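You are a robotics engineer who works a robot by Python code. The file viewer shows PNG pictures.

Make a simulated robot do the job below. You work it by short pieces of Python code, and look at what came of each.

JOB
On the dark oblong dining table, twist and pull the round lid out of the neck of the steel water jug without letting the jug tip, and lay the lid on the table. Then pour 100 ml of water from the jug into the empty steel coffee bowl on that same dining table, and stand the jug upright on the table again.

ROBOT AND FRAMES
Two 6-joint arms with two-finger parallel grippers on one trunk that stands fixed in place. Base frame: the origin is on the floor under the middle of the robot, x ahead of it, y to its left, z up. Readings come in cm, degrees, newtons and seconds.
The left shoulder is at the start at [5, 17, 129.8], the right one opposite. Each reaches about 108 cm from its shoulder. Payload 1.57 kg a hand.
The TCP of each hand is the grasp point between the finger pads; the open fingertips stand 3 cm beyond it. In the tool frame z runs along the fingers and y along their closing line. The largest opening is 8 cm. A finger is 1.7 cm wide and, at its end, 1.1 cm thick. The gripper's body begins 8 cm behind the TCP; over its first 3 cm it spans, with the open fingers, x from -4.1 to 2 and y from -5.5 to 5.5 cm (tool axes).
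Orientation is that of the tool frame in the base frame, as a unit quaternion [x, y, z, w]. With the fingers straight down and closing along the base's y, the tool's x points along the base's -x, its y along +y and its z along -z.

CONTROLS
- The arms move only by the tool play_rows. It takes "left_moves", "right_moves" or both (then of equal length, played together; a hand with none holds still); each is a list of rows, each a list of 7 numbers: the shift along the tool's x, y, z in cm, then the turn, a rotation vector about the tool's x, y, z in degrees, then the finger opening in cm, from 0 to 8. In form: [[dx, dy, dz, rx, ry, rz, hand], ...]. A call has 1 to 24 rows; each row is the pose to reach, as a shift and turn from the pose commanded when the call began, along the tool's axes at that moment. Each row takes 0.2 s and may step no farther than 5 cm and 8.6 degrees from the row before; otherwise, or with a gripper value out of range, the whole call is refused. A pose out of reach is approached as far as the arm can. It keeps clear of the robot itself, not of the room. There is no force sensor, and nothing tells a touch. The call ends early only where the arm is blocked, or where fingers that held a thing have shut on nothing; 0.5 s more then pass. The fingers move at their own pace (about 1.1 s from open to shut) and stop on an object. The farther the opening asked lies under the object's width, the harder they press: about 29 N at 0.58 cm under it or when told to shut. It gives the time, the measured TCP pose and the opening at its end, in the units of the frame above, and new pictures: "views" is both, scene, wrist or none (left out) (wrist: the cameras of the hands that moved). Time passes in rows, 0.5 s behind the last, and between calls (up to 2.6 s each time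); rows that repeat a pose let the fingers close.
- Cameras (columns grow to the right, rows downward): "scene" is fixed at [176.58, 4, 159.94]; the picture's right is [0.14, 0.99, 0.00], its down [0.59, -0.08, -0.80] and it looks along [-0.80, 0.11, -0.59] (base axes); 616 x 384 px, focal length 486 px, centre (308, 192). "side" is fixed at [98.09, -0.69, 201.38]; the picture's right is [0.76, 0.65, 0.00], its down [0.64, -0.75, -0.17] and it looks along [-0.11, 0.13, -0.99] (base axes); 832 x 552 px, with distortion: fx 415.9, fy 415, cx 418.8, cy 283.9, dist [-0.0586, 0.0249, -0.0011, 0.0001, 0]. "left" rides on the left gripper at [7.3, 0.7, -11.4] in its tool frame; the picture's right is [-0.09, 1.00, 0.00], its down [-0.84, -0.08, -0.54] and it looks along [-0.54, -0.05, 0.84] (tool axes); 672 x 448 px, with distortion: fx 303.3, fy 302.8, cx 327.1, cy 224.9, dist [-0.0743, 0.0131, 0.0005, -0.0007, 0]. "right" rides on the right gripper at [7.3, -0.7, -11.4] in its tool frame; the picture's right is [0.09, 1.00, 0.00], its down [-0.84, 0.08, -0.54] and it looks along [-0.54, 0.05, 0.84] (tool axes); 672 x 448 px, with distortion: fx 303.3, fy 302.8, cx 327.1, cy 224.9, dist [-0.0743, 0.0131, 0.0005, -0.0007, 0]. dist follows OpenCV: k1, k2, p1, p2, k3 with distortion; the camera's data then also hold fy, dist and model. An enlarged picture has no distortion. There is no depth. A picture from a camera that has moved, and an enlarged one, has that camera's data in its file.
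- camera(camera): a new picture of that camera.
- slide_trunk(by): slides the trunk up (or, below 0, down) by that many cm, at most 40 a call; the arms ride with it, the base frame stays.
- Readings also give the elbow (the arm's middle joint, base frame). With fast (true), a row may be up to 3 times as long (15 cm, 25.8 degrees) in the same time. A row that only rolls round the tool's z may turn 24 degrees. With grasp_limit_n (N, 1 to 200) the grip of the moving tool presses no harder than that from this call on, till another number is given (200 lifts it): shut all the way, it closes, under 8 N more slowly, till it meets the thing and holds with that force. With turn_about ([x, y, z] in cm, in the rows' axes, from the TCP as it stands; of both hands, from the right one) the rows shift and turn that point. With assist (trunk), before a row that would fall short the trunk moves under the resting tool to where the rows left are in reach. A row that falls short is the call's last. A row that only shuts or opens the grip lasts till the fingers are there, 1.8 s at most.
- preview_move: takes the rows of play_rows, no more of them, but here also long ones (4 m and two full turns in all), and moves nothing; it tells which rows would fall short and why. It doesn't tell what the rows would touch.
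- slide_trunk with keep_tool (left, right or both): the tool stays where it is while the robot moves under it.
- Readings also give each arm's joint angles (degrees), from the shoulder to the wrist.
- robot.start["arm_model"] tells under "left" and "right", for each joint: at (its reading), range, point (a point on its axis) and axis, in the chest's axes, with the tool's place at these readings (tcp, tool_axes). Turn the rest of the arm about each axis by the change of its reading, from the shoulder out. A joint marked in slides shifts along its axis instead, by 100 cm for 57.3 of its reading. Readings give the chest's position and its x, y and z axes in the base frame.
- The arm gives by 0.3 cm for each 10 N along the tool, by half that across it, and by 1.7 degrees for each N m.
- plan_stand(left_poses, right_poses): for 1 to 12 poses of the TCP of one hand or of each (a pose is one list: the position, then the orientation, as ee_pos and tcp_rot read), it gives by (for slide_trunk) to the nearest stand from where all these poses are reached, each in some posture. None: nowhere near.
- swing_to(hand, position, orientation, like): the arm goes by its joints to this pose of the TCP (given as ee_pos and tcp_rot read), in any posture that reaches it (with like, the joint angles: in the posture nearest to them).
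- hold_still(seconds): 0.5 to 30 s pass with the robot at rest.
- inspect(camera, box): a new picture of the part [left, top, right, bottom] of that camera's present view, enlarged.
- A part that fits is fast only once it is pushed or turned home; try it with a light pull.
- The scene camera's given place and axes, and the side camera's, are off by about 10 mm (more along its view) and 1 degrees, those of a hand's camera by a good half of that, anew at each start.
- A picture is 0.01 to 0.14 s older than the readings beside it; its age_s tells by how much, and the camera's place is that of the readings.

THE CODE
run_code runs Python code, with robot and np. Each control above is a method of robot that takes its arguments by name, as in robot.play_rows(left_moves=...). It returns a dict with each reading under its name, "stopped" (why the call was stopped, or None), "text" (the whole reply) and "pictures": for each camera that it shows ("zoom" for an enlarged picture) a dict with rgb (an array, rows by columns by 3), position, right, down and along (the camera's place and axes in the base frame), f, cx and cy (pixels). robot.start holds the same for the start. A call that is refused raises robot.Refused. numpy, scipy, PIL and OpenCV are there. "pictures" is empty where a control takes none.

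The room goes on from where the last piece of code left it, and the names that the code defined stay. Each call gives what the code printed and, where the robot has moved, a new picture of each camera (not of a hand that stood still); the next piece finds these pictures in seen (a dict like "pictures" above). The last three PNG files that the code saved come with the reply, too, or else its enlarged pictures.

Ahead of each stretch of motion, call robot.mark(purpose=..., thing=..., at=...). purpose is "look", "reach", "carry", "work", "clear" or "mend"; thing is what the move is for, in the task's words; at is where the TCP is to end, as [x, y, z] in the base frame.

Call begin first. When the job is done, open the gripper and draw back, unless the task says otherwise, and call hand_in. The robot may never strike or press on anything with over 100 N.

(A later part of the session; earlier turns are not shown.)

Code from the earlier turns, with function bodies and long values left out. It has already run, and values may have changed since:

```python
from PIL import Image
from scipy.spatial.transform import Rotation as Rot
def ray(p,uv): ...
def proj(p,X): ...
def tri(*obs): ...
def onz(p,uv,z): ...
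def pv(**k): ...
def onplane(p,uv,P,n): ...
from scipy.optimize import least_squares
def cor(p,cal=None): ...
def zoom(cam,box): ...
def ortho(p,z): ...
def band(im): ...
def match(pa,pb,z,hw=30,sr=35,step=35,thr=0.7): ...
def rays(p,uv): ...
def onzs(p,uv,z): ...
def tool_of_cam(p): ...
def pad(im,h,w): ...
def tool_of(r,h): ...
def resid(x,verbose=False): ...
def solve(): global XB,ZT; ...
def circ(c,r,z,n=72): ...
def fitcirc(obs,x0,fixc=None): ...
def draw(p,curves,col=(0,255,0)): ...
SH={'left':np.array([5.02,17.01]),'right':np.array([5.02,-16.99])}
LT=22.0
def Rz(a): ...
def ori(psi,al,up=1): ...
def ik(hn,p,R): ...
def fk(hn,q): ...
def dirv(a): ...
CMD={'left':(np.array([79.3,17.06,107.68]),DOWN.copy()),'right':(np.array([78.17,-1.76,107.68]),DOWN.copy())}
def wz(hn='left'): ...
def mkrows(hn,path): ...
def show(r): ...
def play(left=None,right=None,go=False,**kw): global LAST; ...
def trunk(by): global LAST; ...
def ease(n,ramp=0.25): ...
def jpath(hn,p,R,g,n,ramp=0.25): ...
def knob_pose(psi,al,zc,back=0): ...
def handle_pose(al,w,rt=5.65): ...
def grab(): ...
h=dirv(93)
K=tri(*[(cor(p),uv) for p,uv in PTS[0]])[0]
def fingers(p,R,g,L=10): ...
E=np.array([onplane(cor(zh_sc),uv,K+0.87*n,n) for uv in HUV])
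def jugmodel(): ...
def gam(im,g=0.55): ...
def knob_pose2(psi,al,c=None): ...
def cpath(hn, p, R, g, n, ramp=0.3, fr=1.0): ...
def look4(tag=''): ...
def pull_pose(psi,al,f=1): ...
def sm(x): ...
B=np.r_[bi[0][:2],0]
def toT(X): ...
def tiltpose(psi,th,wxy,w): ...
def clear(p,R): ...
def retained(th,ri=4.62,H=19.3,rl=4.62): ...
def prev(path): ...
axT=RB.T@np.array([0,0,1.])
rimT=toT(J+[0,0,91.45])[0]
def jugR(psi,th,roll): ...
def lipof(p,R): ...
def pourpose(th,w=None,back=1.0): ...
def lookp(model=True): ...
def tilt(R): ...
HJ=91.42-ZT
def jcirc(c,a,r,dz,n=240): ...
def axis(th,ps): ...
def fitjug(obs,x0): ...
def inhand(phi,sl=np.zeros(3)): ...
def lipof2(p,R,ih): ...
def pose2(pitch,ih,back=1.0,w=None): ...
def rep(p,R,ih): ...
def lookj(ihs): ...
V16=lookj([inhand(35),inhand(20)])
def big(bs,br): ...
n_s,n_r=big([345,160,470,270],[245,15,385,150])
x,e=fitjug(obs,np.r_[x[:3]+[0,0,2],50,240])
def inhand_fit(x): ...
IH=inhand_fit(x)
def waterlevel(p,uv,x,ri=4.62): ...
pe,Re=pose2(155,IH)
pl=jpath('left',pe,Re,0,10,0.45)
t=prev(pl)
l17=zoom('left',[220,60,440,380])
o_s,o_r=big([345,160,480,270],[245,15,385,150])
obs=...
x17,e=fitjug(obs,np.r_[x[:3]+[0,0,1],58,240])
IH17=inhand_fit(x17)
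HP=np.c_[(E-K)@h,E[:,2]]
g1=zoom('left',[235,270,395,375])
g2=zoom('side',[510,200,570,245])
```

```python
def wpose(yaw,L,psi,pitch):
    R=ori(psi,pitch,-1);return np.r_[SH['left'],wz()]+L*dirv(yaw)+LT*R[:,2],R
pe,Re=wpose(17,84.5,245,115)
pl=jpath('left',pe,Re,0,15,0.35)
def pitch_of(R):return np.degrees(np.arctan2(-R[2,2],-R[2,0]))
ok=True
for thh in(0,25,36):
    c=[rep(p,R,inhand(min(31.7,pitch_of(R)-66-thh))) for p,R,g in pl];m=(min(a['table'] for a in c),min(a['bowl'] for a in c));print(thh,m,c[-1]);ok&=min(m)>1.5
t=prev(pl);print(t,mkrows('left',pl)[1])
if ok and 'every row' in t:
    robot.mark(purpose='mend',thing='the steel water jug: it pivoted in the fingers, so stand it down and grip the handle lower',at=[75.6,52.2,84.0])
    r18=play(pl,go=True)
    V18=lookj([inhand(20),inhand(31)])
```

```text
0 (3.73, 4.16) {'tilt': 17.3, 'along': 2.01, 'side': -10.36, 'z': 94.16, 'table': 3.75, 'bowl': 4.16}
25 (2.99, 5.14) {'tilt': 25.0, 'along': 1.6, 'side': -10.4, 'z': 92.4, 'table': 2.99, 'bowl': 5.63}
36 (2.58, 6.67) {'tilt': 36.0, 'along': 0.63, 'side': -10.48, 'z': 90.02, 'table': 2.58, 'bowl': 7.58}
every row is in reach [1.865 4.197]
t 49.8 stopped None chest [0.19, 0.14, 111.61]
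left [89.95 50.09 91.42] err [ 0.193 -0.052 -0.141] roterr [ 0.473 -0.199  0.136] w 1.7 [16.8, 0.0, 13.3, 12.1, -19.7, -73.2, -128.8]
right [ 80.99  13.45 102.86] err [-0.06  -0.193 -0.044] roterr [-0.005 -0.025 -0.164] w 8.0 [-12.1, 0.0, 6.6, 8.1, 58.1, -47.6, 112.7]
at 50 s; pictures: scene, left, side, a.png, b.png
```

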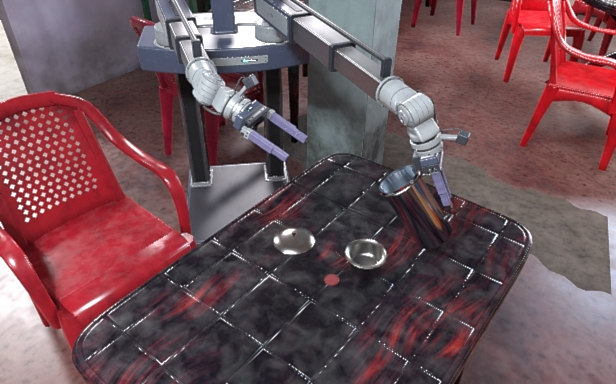

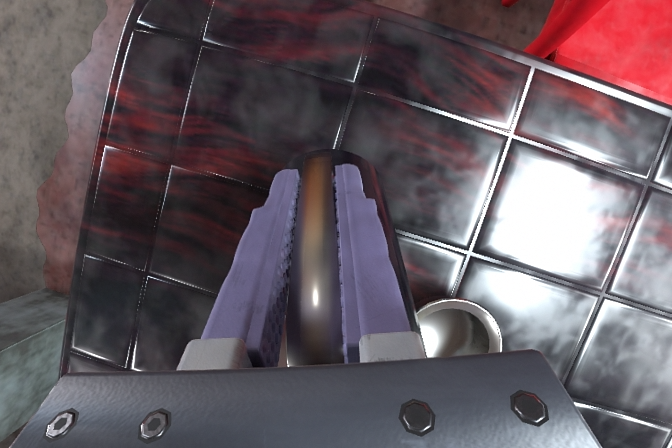

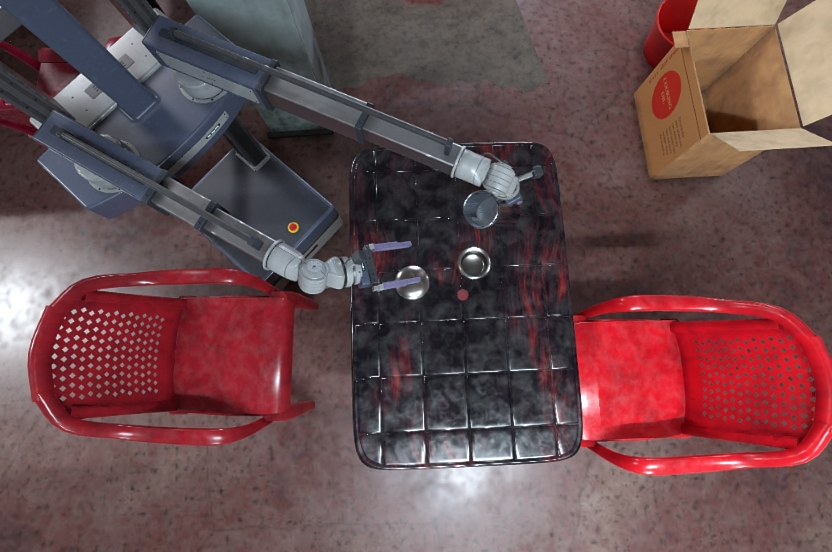

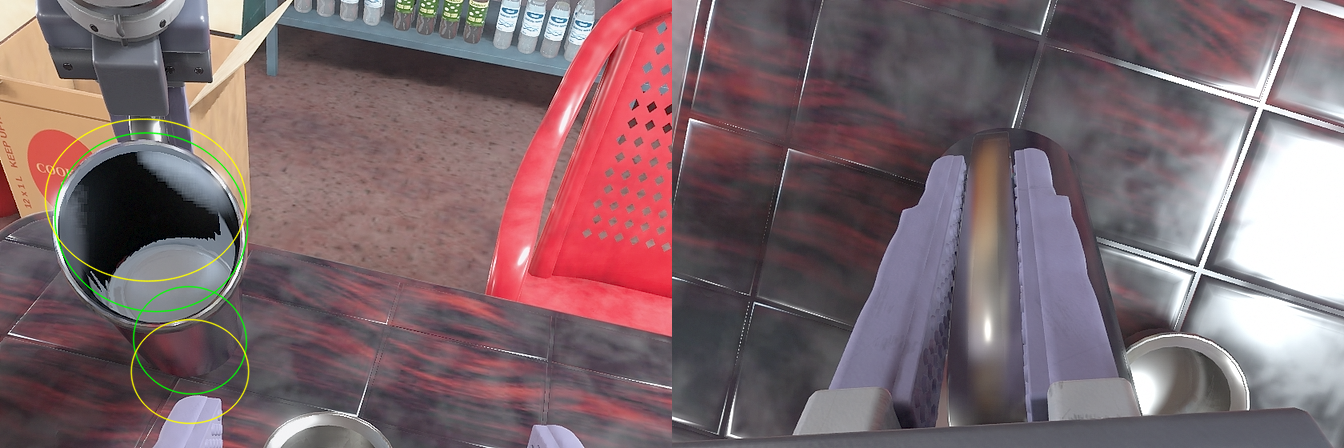

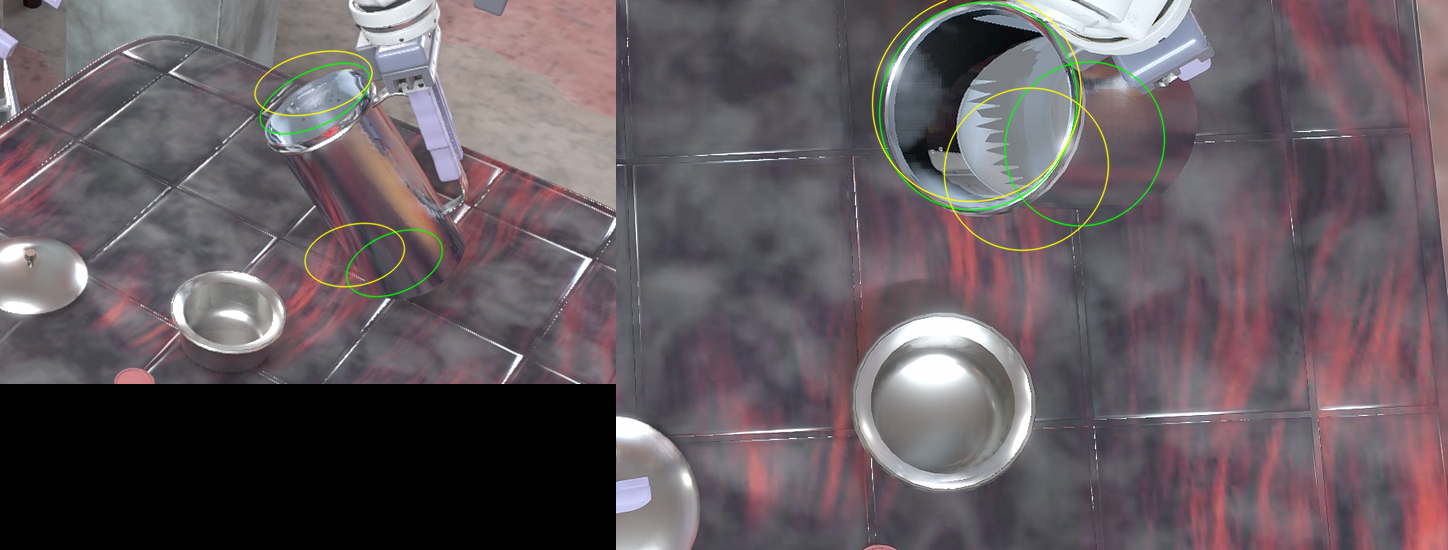

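```python
JC=np.array([80,47,0.]);PD=310
Re=ori(PD,65.5,-1);pe=JC-Re@rimT;pe[2]=wz()+LT*Re[2,2]
pl=jpath('left',pe,Re,0,21,0.35)
c=[rep(p,R,inhand(np.clip(pitch_of(R)-66-35,0,14))) for p,R,g in pl];m=(min(a['table'] for a in c),min(a['bowl'] for a in c));print(m,'side lean',np.degrees(np.arcsin([R[2,1] for p,R,g in pl])).round(1))
q0=ik('left',*CMD['left']);qe=ik('left',pe,Re);print(q0,qe)
pl2=[(*wpose(*(q0+s*(qe-q0))[:2],245+(PD-245)*s,115-49.5*s),0) for s in ease(21,0.35)]
c=[rep(p,R,inhand(np.clip(pitch_of(R)-66-35,0,14))) for p,R,g in pl2];m2=(min(a['table'] for a in c),min(a['bowl'] for a in c));t2=prev(pl2);print(m2,t2,mkrows('left',pl2)[1])
if min(m2)>1.2 and 'every row' in t2:
    r19=play(pl2,go=True)
    u_s=zoom('scene',[345,130,480,235]);u_r=zoom('right',[70,10,250,200]);u_t=zoom('side',[440,140,520,220]);u_l=zoom('left',[220,60,440,380])
    p,R=tool_of(LAST,'left');cc,aa=p+R@rimT,R@axT;M=[jcirc(cc,aa,5.1,0),jcirc(cc,aa,4.65,-HJ+0.15)]
    Image.fromarray(gam(np.hstack([draw(u_r,M),u_l['rgb']]),0.7)).save('a.png')
    Image.fromarray(gam(np.hstack([pad(draw(u_s,M),550,616),draw(u_t,M)]),0.7)).save('b.png')
```

```text
(1.9, 7.44) side lean [ 0.2  0.8  1.7  2.9  4.3  5.9  7.4  8.7  9.6 10.   9.9  9.4  8.5  7.1  5.6  4.1  2.7  1.6  0.7  0.2 -0. ]
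[ 17.     84.5    19.113  73.573 129.216 111.5  ] [ 32.996  77.292 -24.338  87.101  83.621 111.5  ]
(1.55, 7.48) every row is in reach [1.641 5.978]
t 54.3 stopped None chest [0.16, 0.16, 111.61]
left [75.78 52.1  91.48] err [ 0.07  -0.013 -0.001] roterr [-0.153 -0.033 -0.156] w 1.7 [33.0, 0.0, 11.2, 10.1, 24.5, -87.1, -83.8]
right [ 80.99  13.47 102.87] err [-0.06  -0.173 -0.034] roterr [-0.078  0.116 -0.179] w 8.0 [-12.1, 0.0, 6.6, 8.2, 58.1, -47.6, 112.7]
at 54 s; pictures: scene, left, side, a.png, b.png
```

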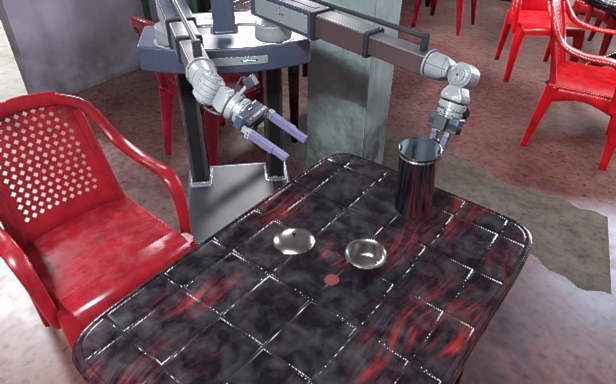

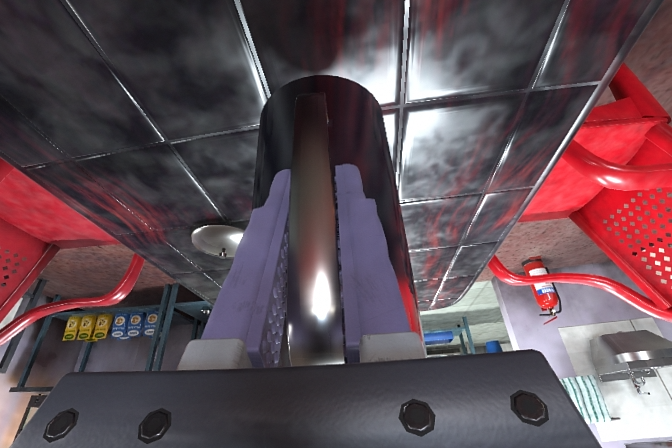

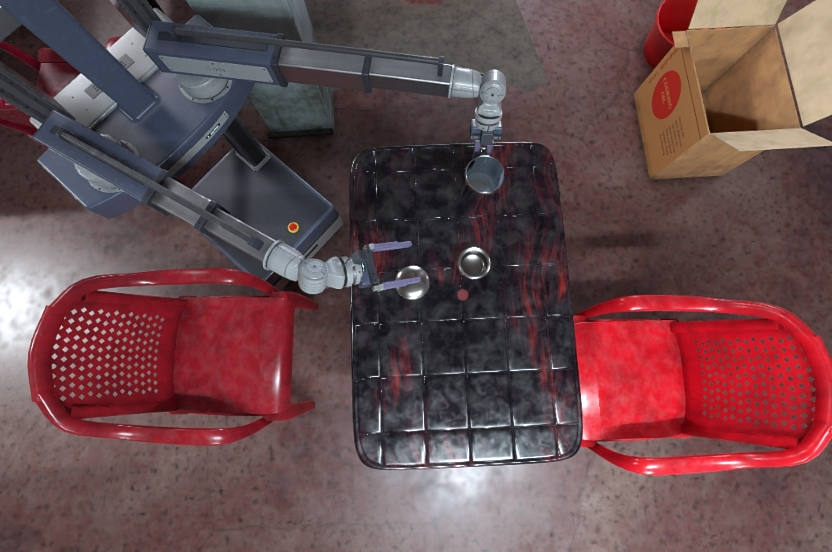

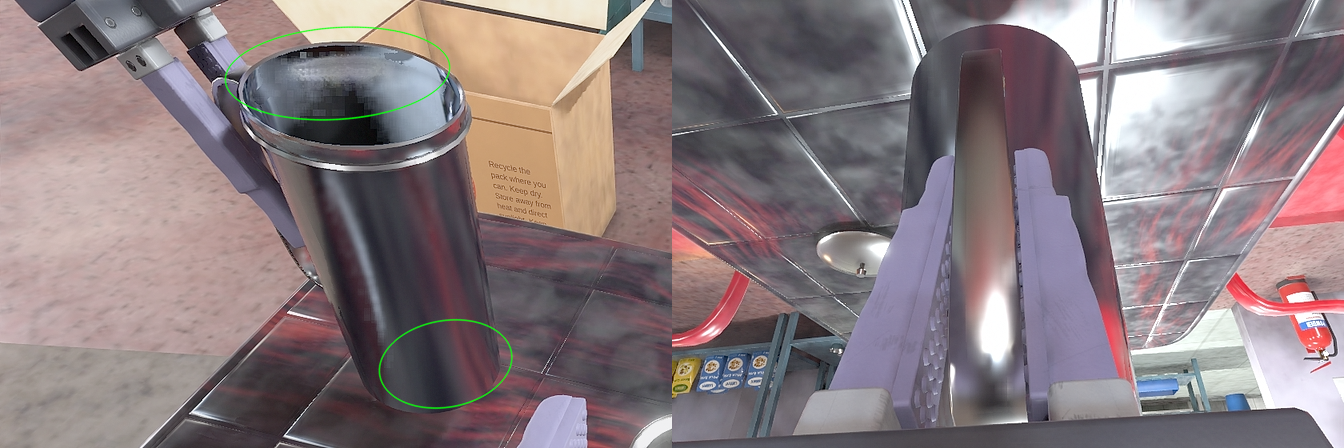

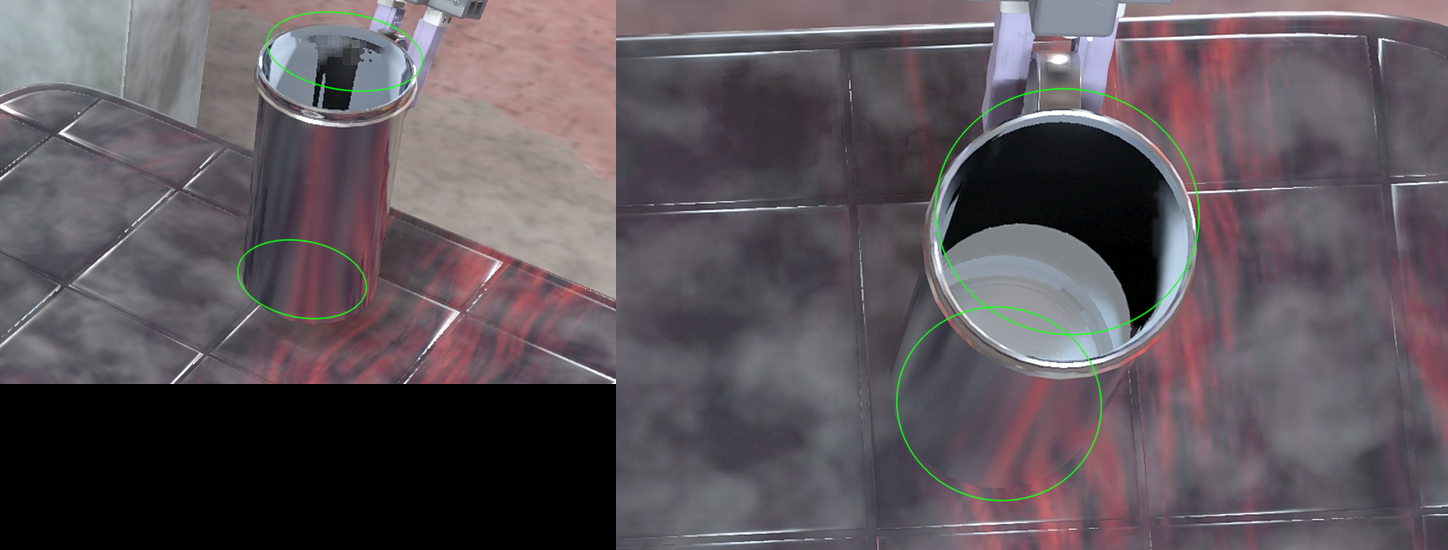

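```python
obs=[(u_r,5.1,0,[(355,44),(240,98),(463,95),(350,144),(280,58),(430,58)]),
     (u_s,5.1,0,[(330,25),(260,60),(416,76),(345,110)]),
     (u_t,5.1,0,[(445,113),(318,235),(575,245),(452,364)]),
     (u_l,4.65,-HJ+0.15,[(318,24),(262,42),(380,45)])]
p,R=CMD['left'];x19,e=fitjug(obs,np.r_[p+R@rimT+[0.3,-0.3,-1],4,310]);print(x19,e.round(2))
IH19=inhand_fit(x19);a=axis(*x19[3:]);print('lean fwd, side',np.degrees(a@dirv(PD)),np.degrees(a@dirv(PD+90)))
rv=np.cross(a,[0,0,1.]);Re=Rot.from_rotvec(rv).as_matrix()@R;pe=p.copy();pe[2]=wz()+LT*Re[2,2]
c=pe+Re@IH19[0];drop=c[2]-HJ-ZT;print(c,drop,pitch_of(Re))
```

```text
[ 80.395  46.545  98.131   4.39  321.948] [0.07 0.09 0.11 0.13 0.07 0.15 0.2  0.   0.04 0.1  0.16 0.06 0.08 0.07 0.03 0.11 0.01]
in tool [-9.337 -0.024 -3.035] [-0.484  0.015 -0.875] phi -4.931881126572218 model [-9.045 -0.    -3.419]
lean fwd, side 4.2911479781325506 0.9080369558236124
[79.978 46.871 99.398] 7.977800469032985 61.20849312445366
at 54 s; pictures: none, as the robot has not moved
```

```python
pl=cpath('left',pe,Re,0,4,0.5);print(prev(pl))
r20=play(pl,go=True)
r21=trunk(-(drop-0.02))
v_s=zoom('scene',[360,145,470,245]);v_r=zoom('right',[70,10,250,200]);v_t=zoom('side',[440,150,520,230]);v_l=zoom('left',[220,60,440,380])
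p,R=CMD['left'];cc,aa=p+R@IH19[0],R@IH19[1];M=[jcirc(cc,aa+[1e-4,0,0],5.1,0),jcirc(cc,aa+[1e-4,0,0],4.65,-HJ+0.15)]
Image.fromarray(gam(np.hstack([draw(v_r,M),draw(v_l,M[1:])]),0.7)).save('a.png')
Image.fromarray(gam(np.hstack([pad(draw(v_s,M),550,616),draw(v_t,M)]),0.7)).save('b.png')
```

```text
every row is in reach
t 55.8 stopped None chest [0.16, 0.16, 111.61]
left [75.9  52.04 92.05] err [ 0.19  -0.073 -0.172] roterr [-0.093  0.236 -0.189] w 1.7 [34.0, 0.0, 11.1, 9.9, 28.5, -86.5, -85.3]
right [ 80.98  13.47 102.87] err [-0.07  -0.173 -0.034] roterr [-0.078  0.116 -0.179] w 8.0 [-12.1, 0.0, 6.6, 8.2, 58.1, -47.6, 112.7]
t 57.3 stopped None chest [0.1, 0.07, 103.63]
left [75.77 51.93 84.21] err [ 0.06  -0.183 -0.054] roterr [-0.64  -0.277 -0.02 ] w 1.7 [34.1, 0.0, 11.1, 9.9, 29.2, -86.4, -85.3]
right [81.11 13.42 94.94] err [ 0.06  -0.223 -0.006] roterr [-0.005 -0.025 -0.164] w 8.0 [-12.1, 0.0, 6.6, 8.2, 58.1, -47.6, 112.7]
at 57 s; pictures: scene, right, left, side, a.png, b.png
```

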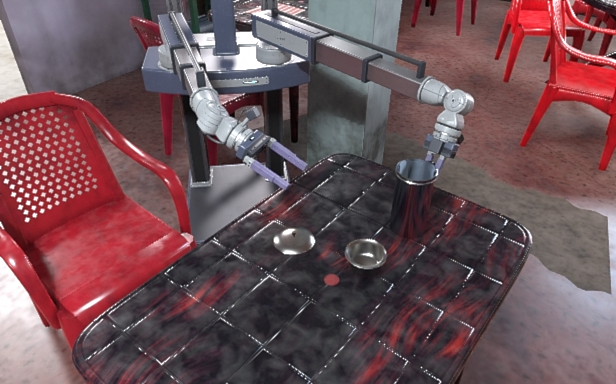

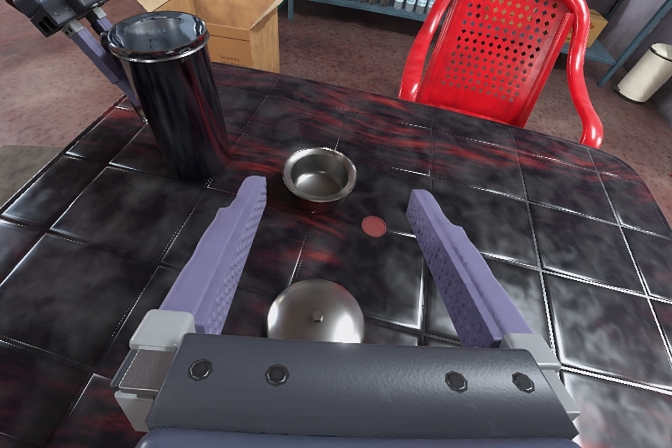

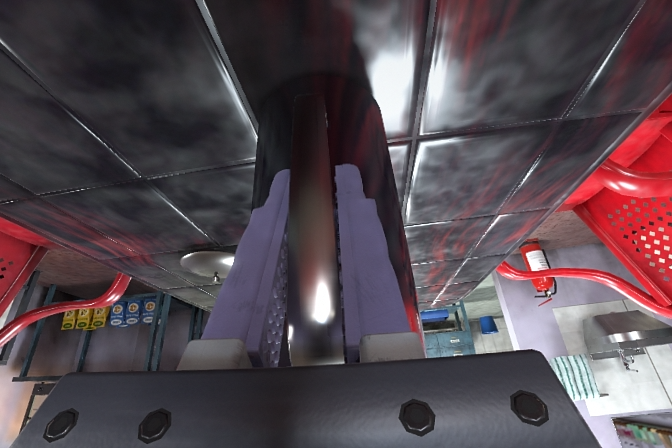

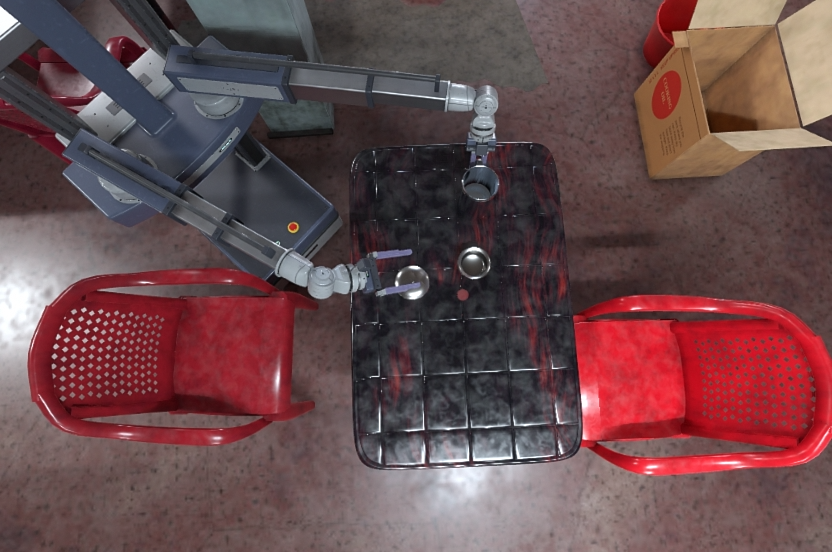

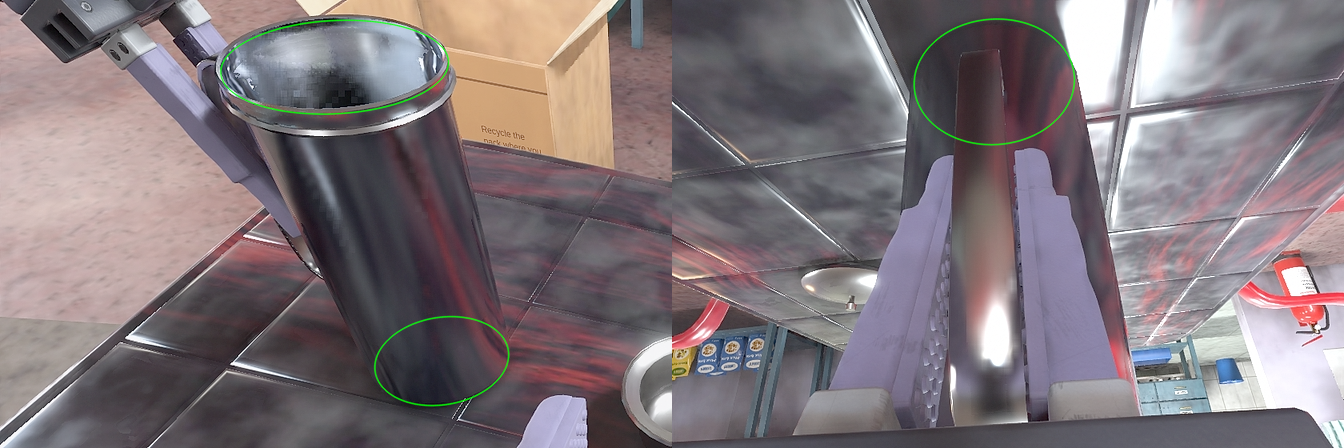

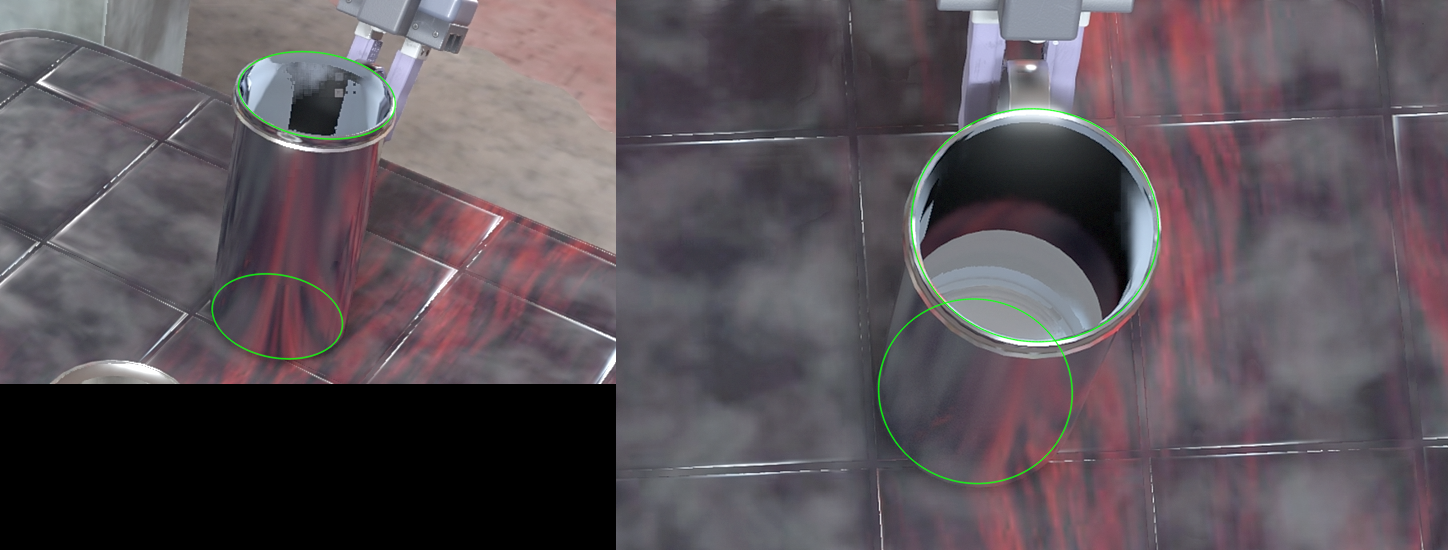

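```python
JC=np.r_[fitcirc([(v_t,[(415,109),(296,222),(543,222),(420,341)])],[80,47,91.42,5.1])[0][:2],0]
pts=onzs(cor(v_t),[(415,109),(296,222),(543,222),(420,341)],91.42);A=np.c_[2*pts[:,:2],np.ones(4)];JC=np.r_[np.linalg.lstsq(A,(pts[:,:2]**2).sum(1),rcond=None)[0][:2],0];print(JC,cc)
JC=(JC+cc*[1,1,0])/2
tt=np.linspace(0,len(HP)-1,400);HD=np.c_[np.interp(tt,range(len(HP)),HP[:,0]-0.08),np.interp(tt,range(len(HP)),HP[:,1])]
def gap(al,zt,rt=4.7):
    a=np.radians(al);d=HD-[rt,zt];tz=3-(d@[np.cos(a),np.sin(a)]);tx=-0.83+d@[np.sin(a),-np.cos(a)]
    g=np.hypot(np.maximum(tz+8,0),np.maximum(-4.1-tx,0));return round(float(g.min()),2),HD[g.argmin()].round(1)
ALC=56.5
for zt in(78.7,78.8,78.9,79.0,79.1,79.2):print(zt,gap(ALC,zt))
ZTIP=next(z for z in np.arange(78.6,80,0.02) if gap(ALC,z)[0]>=0.15)
WC=ZTIP-0.83*np.cos(np.radians(ALC))+25*np.sin(np.radians(ALC));print(ZTIP,WC)
def gripC(rt,w=None):
    w=wz() if w is None else w
    R=ori(PD,ALC,-1);tip=JC-(rt+0.83*np.sin(np.radians(ALC)))*dirv(PD)+[0,0,w+25*R[2,2]];return tip-3*R[:,2],R
p,R=CMD['left']
pl=[(p,R,3.6)]+cpath('left',*gripC(5.6),3.6,4,0.5);print(prev(pl))
robot.mark(purpose='mend',thing='the handle of the steel water jug: grip it lower so that it cannot pivot',at=[float(v) for v in gripC(4.7,WC)[0]])
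r22=play(pl,go=True)
r23=trunk(WC-wz())
w_r=zoom('right',[20,0,200,170]);w_t=zoom('side',[440,140,520,220]);w_l=zoom('left',[220,60,440,380])
def hmodel(c,az):
    hh=dirv(az+180);nn=dirv(az+90);return [np.array([c+r_*hh+s*w_*nn+[0,0,z_] for (r_,z_),w_ in zip(HD,np.interp(HD[:,1],[78,90],[0.71,0.87]))]) for s in(-1,1)]
p,R=CMD['left'];box=[np.array([[-4.1,y,-11],[-4.1,y,-8],[2,y,-8]])@R.T+p for y in(-1.7,1.7)]
M=[circ(JC,5.1,91.42),circ(JC,4.65,ZT+0.15)]+hmodel(JC,PD)
Image.fromarray(gam(np.hstack([draw(w_r,M+box+fingers(p,R,3.7)),draw(w_l,M[1:])]),0.7)).save('a.png')
Image.fromarray(gam(draw(w_t,M+box),0.7)).save('b.png')
```

```text
[79.985 46.906  0.   ] [79.978 46.871 91.44 ]
78.7 (0.05, array([ 8. , 89.6]))
78.8 (0.12, array([ 8. , 89.7]))
78.9 (0.19, array([ 7.9, 89.7]))
79.0 (0.26, array([ 7.9, 89.8]))
79.1 (0.34, array([ 7.8, 89.8]))
79.2 (0.41, array([ 7.8, 89.9]))
78.83999999999995 99.22903785387014
every row is in reach
t 59.1 stopped None chest [0.06, 0.06, 103.62]
left [74.79 52.93 85.3 ] err [-0.083 -0.047  0.103] roterr [-0.106 -0.043  0.18 ] w 3.59 [36.0, 0.0, 11.0, 9.9, 33.6, -87.8, -86.6]
right [81.07 13.4  94.96] err [ 0.02  -0.243  0.014] roterr [-0.005 -0.025 -0.164] w 8.0 [-12.1, 0.0, 6.6, 8.2, 58.1, -47.6, 112.8]
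t 60.2 stopped None chest [0.05, 0.07, 99.32]
left [74.85 52.72 80.77] err [-0.023 -0.257 -0.114] roterr [-0.106 -0.043  0.18 ] w 3.59 [36.1, 0.0, 11.0, 9.9, 33.6, -87.8, -86.6]
right [80.85 13.35 90.64] err [-0.2   -0.293  0.007] roterr [-0.005 -0.025 -0.164] w 8.0 [-12.1, 0.0, 6.6, 8.1, 58.2, -47.6, 112.7]
at 60 s; pictures: scene, right, left, side, a.png, b.png
```

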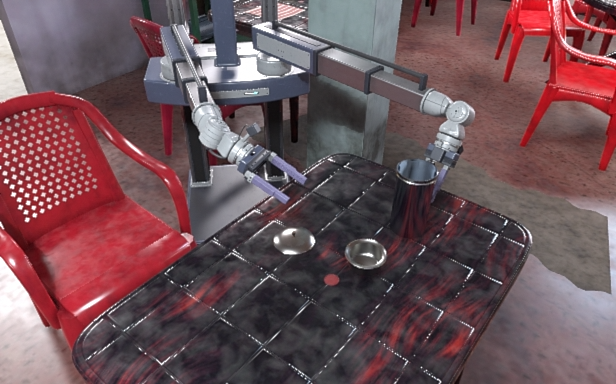

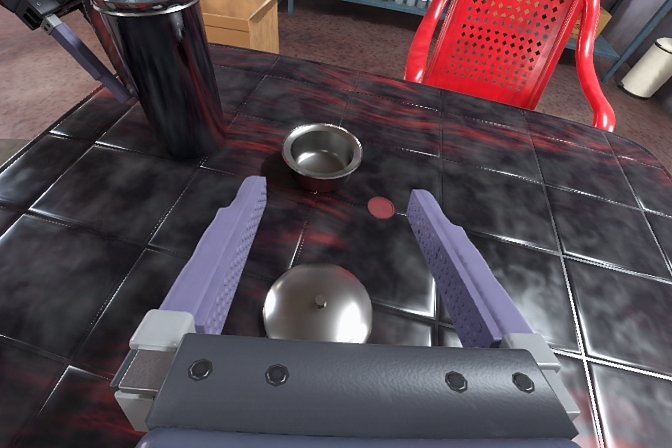

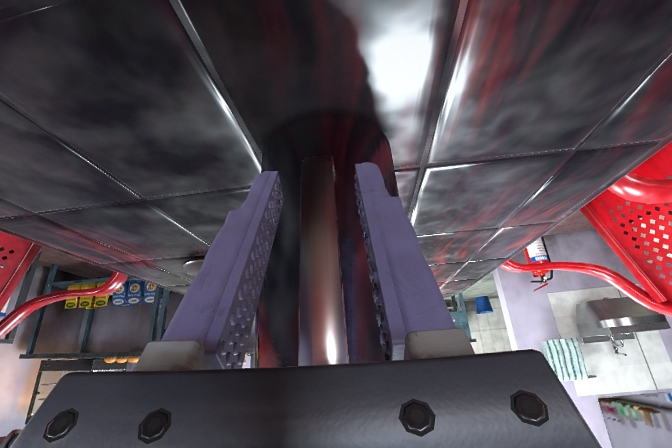

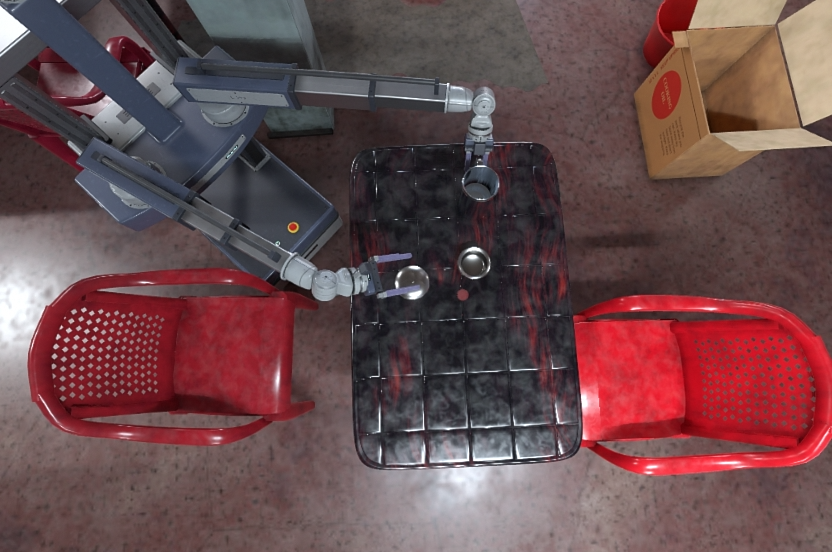

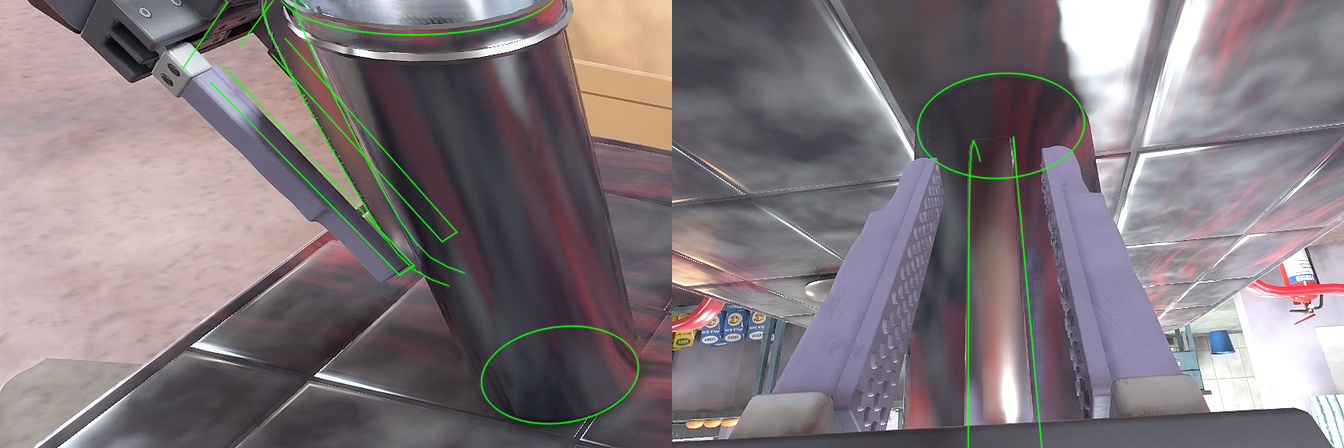

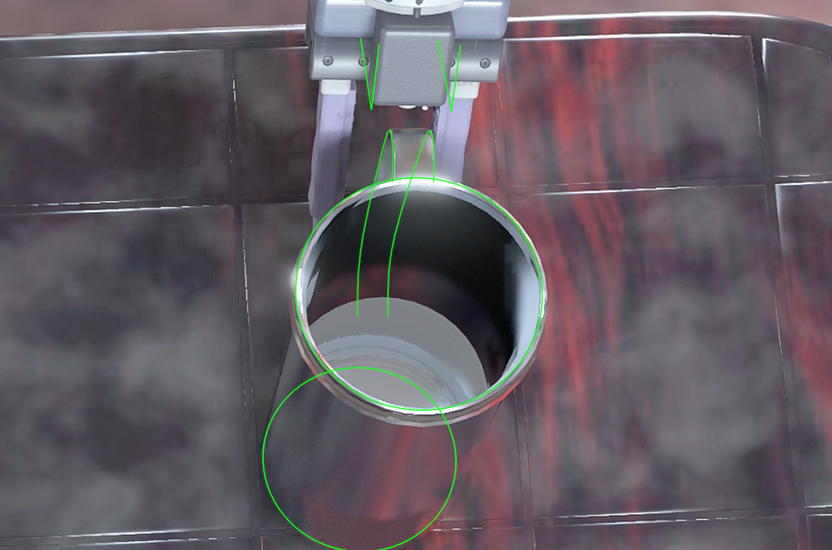

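```python
pC,RC=gripC(4.68)
pl=cpath('left',pC,RC,3.6,3,0.5)+[(pC,RC,0)]*3
r24=play(pl,go=True)
l24=zoom('left',[220,60,440,380]);t24=zoom('side',[440,140,520,220]);r24r=zoom('right',[20,0,200,170])
robot.mark(purpose='carry',thing='the steel water jug, to the coffee bowl',at=[83,43,88])
r25=trunk(1.2)
l25=zoom('left',[220,60,440,380]);t25=zoom('side',[440,140,520,220]);r25r=zoom('right',[20,0,200,170])
Image.fromarray(gam(np.vstack([np.hstack([l24['rgb'],l25['rgb']]),np.hstack([r24r['rgb'],r25r['rgb']])]),0.6)).save('a.png')
Image.fromarray(gam(np.hstack([t24['rgb'][:,200:650],t25['rgb'][:,200:650]]),0.7)).save('b.png')
```

```text
t 62.3 stopped None chest [0.05, 0.07, 99.32]
left [75.43 52.2  80.91] err [-0.034 -0.073  0.026] roterr [-0.191  0.033  0.196] w 1.59 [35.4, 0.0, 11.1, 9.9, 33.5, -87.4, -85.9]
right [80.84 13.36 90.63] err [-0.21  -0.283 -0.003] roterr [-0.005 -0.025 -0.164] w 8.0 [-12.1, 0.0, 6.6, 8.1, 58.1, -47.6, 112.7]
t 63.2 stopped None chest [0.15, 0.2, 100.49]
left [75.4  52.07 81.71] err [-0.064 -0.203 -0.374] roterr [0.482 0.882 0.124] w 1.59 [35.0, 0.0, 11.1, 9.9, 32.4, -87.4, -85.6]
right [81.17 13.49 91.72] err [ 0.12  -0.153 -0.113] roterr [-0.005 -0.025 -0.164] w 8.0 [-12.1, 0.0, 6.6, 8.2, 58.2, -47.6, 112.7]
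at 63 s; pictures: scene, right, left, side, a.png, b.png
```

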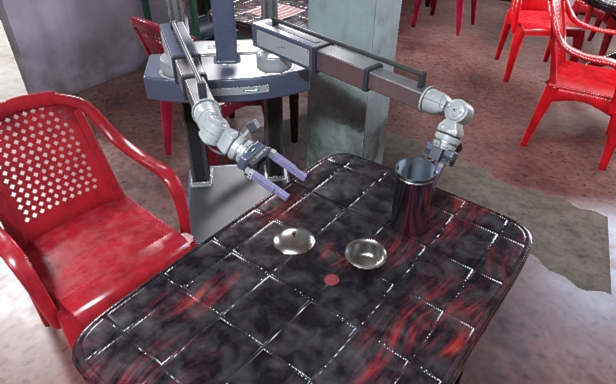

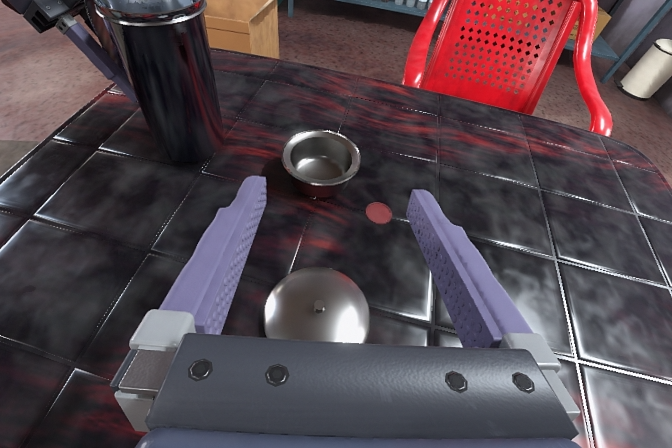

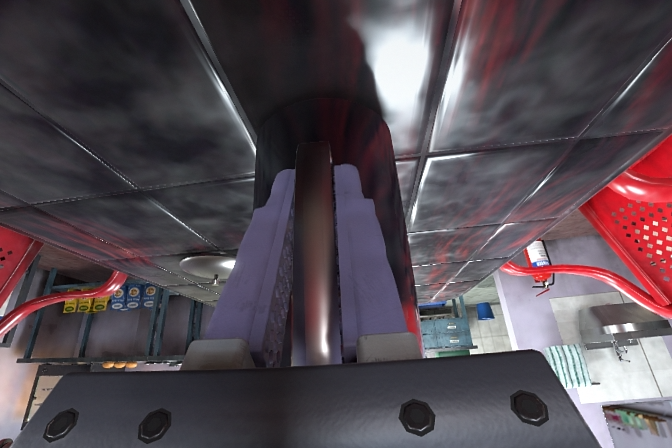

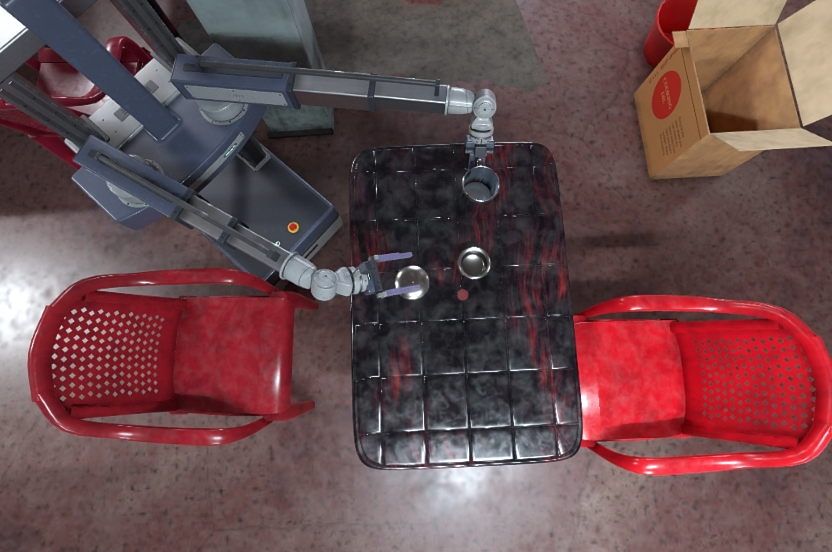

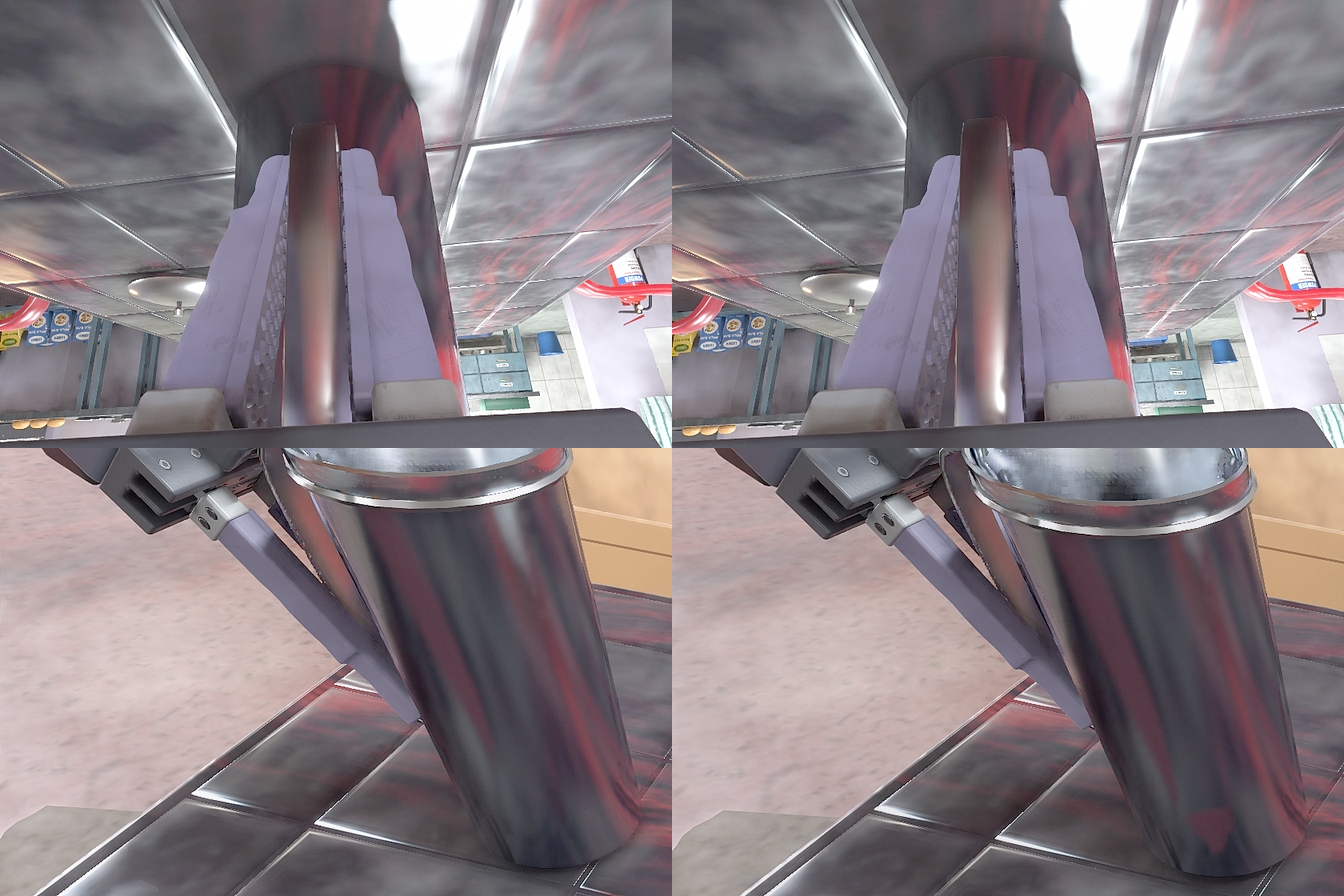

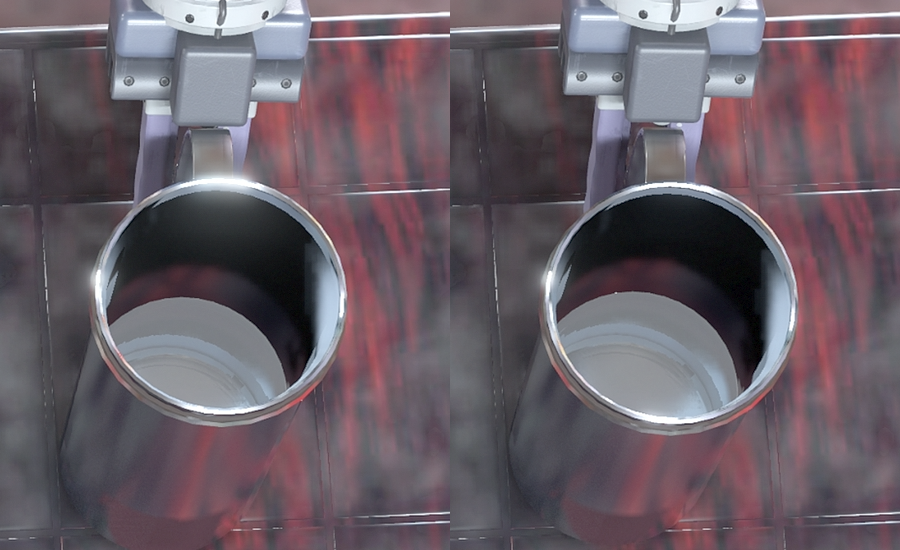

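```python
def fitrel(obs,x0):
    x,e=fitjug(obs,x0);a=axis(*x[3:]);print(x,np.abs(e).max().round(2),'lowest',(jcirc(x[:3],a,4.6,-HJ)[:,2].min()-ZT).round(2));return x
obs=[(t25,5.1,0,[(422,184),(297,300),(546,305),(424,420)]),(l25,4.65,-HJ+0.15,[(325,57),(270,71),(385,72)]),
     (r25r,5.4,-0.85,[(440,87),(340,68),(540,67)]),(r25r,4.65,-HJ+0.15,[(545,427),(600,413),(500,420)])]
x25=fitrel(obs,np.r_[JC[:2],92,2.5,310])
rimT=RC.T@(JC+[0,0,91.42]-pC);axT=RC.T@np.array([0,0,1.]);PV=RC.T@(JC-8.55*dirv(PD)+[0,0,84.4]-pC);print(PV)
def pose3(th,ih,back=1.2,w=None,L=86.3,roll=3):
    w=wz() if w is None else w
    R=ori(PD,ALC+th,-1)@Rot.from_rotvec(np.radians(roll)*axT).as_matrix();d=lipof2(LT*R[:,2],R,ih);x=(B-back*dirv(PD)-d)[:2]-SH['left']
    x*=L/np.linalg.norm(x)
    return np.r_[SH['left']+x,w]+LT*R[:,2],R
for roll in(3,5):
  for th in(56,60,64,66,68,70,72):
    p,R=pose3(th,inhand(2),w=109.8,roll=roll);print(roll,th,rep(p,R,inhand(2)),ik('left',p,R))
```

```text
[ 80.347  46.277  92.273   3.337 310.484] 0.14 lowest 0.62
[-0.672  0.    -3.772]
3 56 {'tilt': 54.0, 'along': -0.21, 'side': 2.05, 'z': 85.77, 'table': 2.73, 'bowl': 5.06} [ 14.191  86.3    21.166  98.094  63.533 109.8  ]
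3 60 {'tilt': 58.0, 'along': -0.51, 'side': 1.36, 'z': 85.31, 'table': 3.42, 'bowl': 5.41} [ 13.16   86.3    24.71  100.129  63.272 109.8  ]
3 64 {'tilt': 62.0, 'along': -0.85, 'side': 0.65, 'z': 84.98, 'table': 4.27, 'bowl': 5.85} [ 12.13   86.3    28.243 102.232  63.168 109.8  ]
3 66 {'tilt': 64.0, 'along': -1.04, 'side': 0.29, 'z': 84.85, 'table': 4.76, 'bowl': 6.11} [ 11.618  86.3    30.009 103.305  63.18  109.8  ]
3 68 {'tilt': 66.0, 'along': -1.24, 'side': -0.08, 'z': 84.76, 'table': 5.3, 'bowl': 6.33} [ 11.109  86.3    31.778 104.389  63.237 109.8  ]
3 70 {'tilt': 68.0, 'along': -1.45, 'side': -0.45, 'z': 84.7, 'table': 5.87, 'bowl': 6.59} [ 10.603  86.3    33.552 105.482  63.341 109.8  ]
3 72 {'tilt': 70.0, 'along': -1.67, 'side': -0.82, 'z': 84.67, 'table': 6.48, 'bowl': 6.89} [ 10.102  86.3    35.332 106.581  63.492 109.8  ]
5 56 {'tilt': 54.0, 'along': 0.05, 'side': 2.57, 'z': 85.8, 'table': 2.77, 'bowl': 5.0} [ 13.979  86.3    21.651  97.191  61.734 109.8  ]
5 60 {'tilt': 58.0, 'along': -0.24, 'side': 1.87, 'z': 85.35, 'table': 3.46, 'bowl': 5.37} [ 12.944  86.3    25.196  99.241  61.493 109.8  ]
5 64 {'tilt': 62.0, 'along': -0.58, 'side': 1.15, 'z': 85.02, 'table': 4.32, 'bowl': 5.77} [ 11.912  86.3    28.727 101.359  61.411 109.8  ]
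5 66 {'tilt': 64.0, 'along': -0.77, 'side': 0.79, 'z': 84.9, 'table': 4.81, 'bowl': 6.03} [ 11.398  86.3    30.492 102.439  61.434 109.8  ]
5 68 {'tilt': 66.0, 'along': -0.97, 'side': 0.42, 'z': 84.8, 'table': 5.34, 'bowl': 6.28} [ 10.887  86.3    32.259 103.529  61.503 109.8  ]
5 70 {'tilt': 68.0, 'along': -1.18, 'side': 0.04, 'z': 84.74, 'table': 5.91, 'bowl': 6.52} [ 10.38   86.3    34.03  104.627  61.618 109.8  ]
5 72 {'tilt': 70.0, 'along': -1.39, 'side': -0.33, 'z': 84.71, 'table': 6.52, 'bowl': 6.81} [  9.877  86.3    35.807 105.732  61.781 109.8  ]
at 63 s; pictures: none, as the robot has not moved
```

```python
W4=109.8
def tiltpath(p0,R0,th0,roll0,pe,Re,th1,roll1,n,ramp=0.4):
    q0=ik('left',p0,R0);qe=ik('left',pe,Re);o=[]
    for s in ease(n,ramp):
        q=q0+s*(qe-q0);R=ori(PD,ALC+th0+s*(th1-th0),-1)@Rot.from_rotvec(np.radians(roll0+s*(roll1-roll0))*axT).as_matrix()
        o.append((np.r_[SH['left'],qe[5]]+q[1]*dirv(q[0])+LT*R[:,2],R,0))
    return o
pe,Re=pose3(61,inhand(2),1.1,W4)
pl=tiltpath(*CMD['left'],0,0,pe,Re,61,3,22)
c=[rep(p,R,inhand(ph)) for p,R,g in pl for ph in(-2.5,3)];m=(min(a['table'] for a in c),min(a['bowl'] for a in c));print(m)
dz=np.array([0,0,W4-wz()]);t=prev([(p-dz,R,g) for p,R,g in pl]);print(t)
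if min(m)>1.2 and 'every row' in t:
    robot.mark(purpose='carry',thing='the steel water jug, to the coffee bowl',at=[float(v) for v in pe-[0,0,2.7]])
    r26=trunk(W4-wz());l26=zoom('left',[220,60,440,380])
    r27=play(pl,go=True);l27=zoom('left',[220,60,440,380])
    def lookk(ih):
        a=zoom('right',[170,40,400,250]);b=zoom('scene',[325,165,445,280]);d=zoom('side',[435,190,525,290])
        p,R=tool_of(LAST,'left');cc,aa=p+R@ih[0],R@ih[1];lp=lipof2(p,R,ih)
        M=[jcirc(cc,aa,5.1,0),jcirc(cc,aa,4.65,-HJ+0.15),np.array([lp,[lp[0],lp[1],ZT]])];ims=[]
        for v in(a,b,d):
            q=dict(v);q['rgb']=gam(v['rgb'],0.7);ims.append(draw(q,M))
        Image.fromarray(ims[0]).resize((1344,896),Image.BICUBIC).save('a.png');Image.fromarray(np.hstack([pad(ims[1],550,616),ims[2]])).save('b.png')
        return a,b,d
    V27=lookk(inhand(2))
    Image.fromarray(gam(np.hstack([l['rgb'][:,180:480] for l in(l24,l25,l26,l27)]),0.6)).save('c.png')
```

```text
(1.53, 5.46)
every row is in reach
t 64.8 stopped None chest [0.13, 0.19, 109.81]
left [75.41 52.33 91.32] err [-0.054  0.057 -0.135] roterr [0.031 0.172 0.099] w 1.59 [35.3, 0.0, 11.1, 9.9, 33.3, -87.3, -86.0]
right [ 81.3   13.49 101.02] err [ 0.25  -0.153 -0.184] roterr [-0.078  0.116 -0.179] w 8.0 [-12.1, 0.0, 6.6, 8.2, 58.1, -47.6, 112.8]
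t 69.4 stopped None chest [0.23, 0.1, 109.74]
left [82.92 44.19 90.  ] err [-0.193 -0.198 -0.3  ] roterr [-0.185 -0.013 -0.345] w 1.59 [12.7, 0.0, 13.6, 12.7, -25.6, -100.7, -63.3]
right [ 81.05  13.44 101.11] err [ 0.    -0.203 -0.094] roterr [-0.005 -0.025 -0.164] w 8.0 [-12.1, 0.0, 6.6, 8.2, 58.1, -47.6, 112.7]
at 70 s; pictures: scene, right, left, side, a.png, b.png, c.png
```

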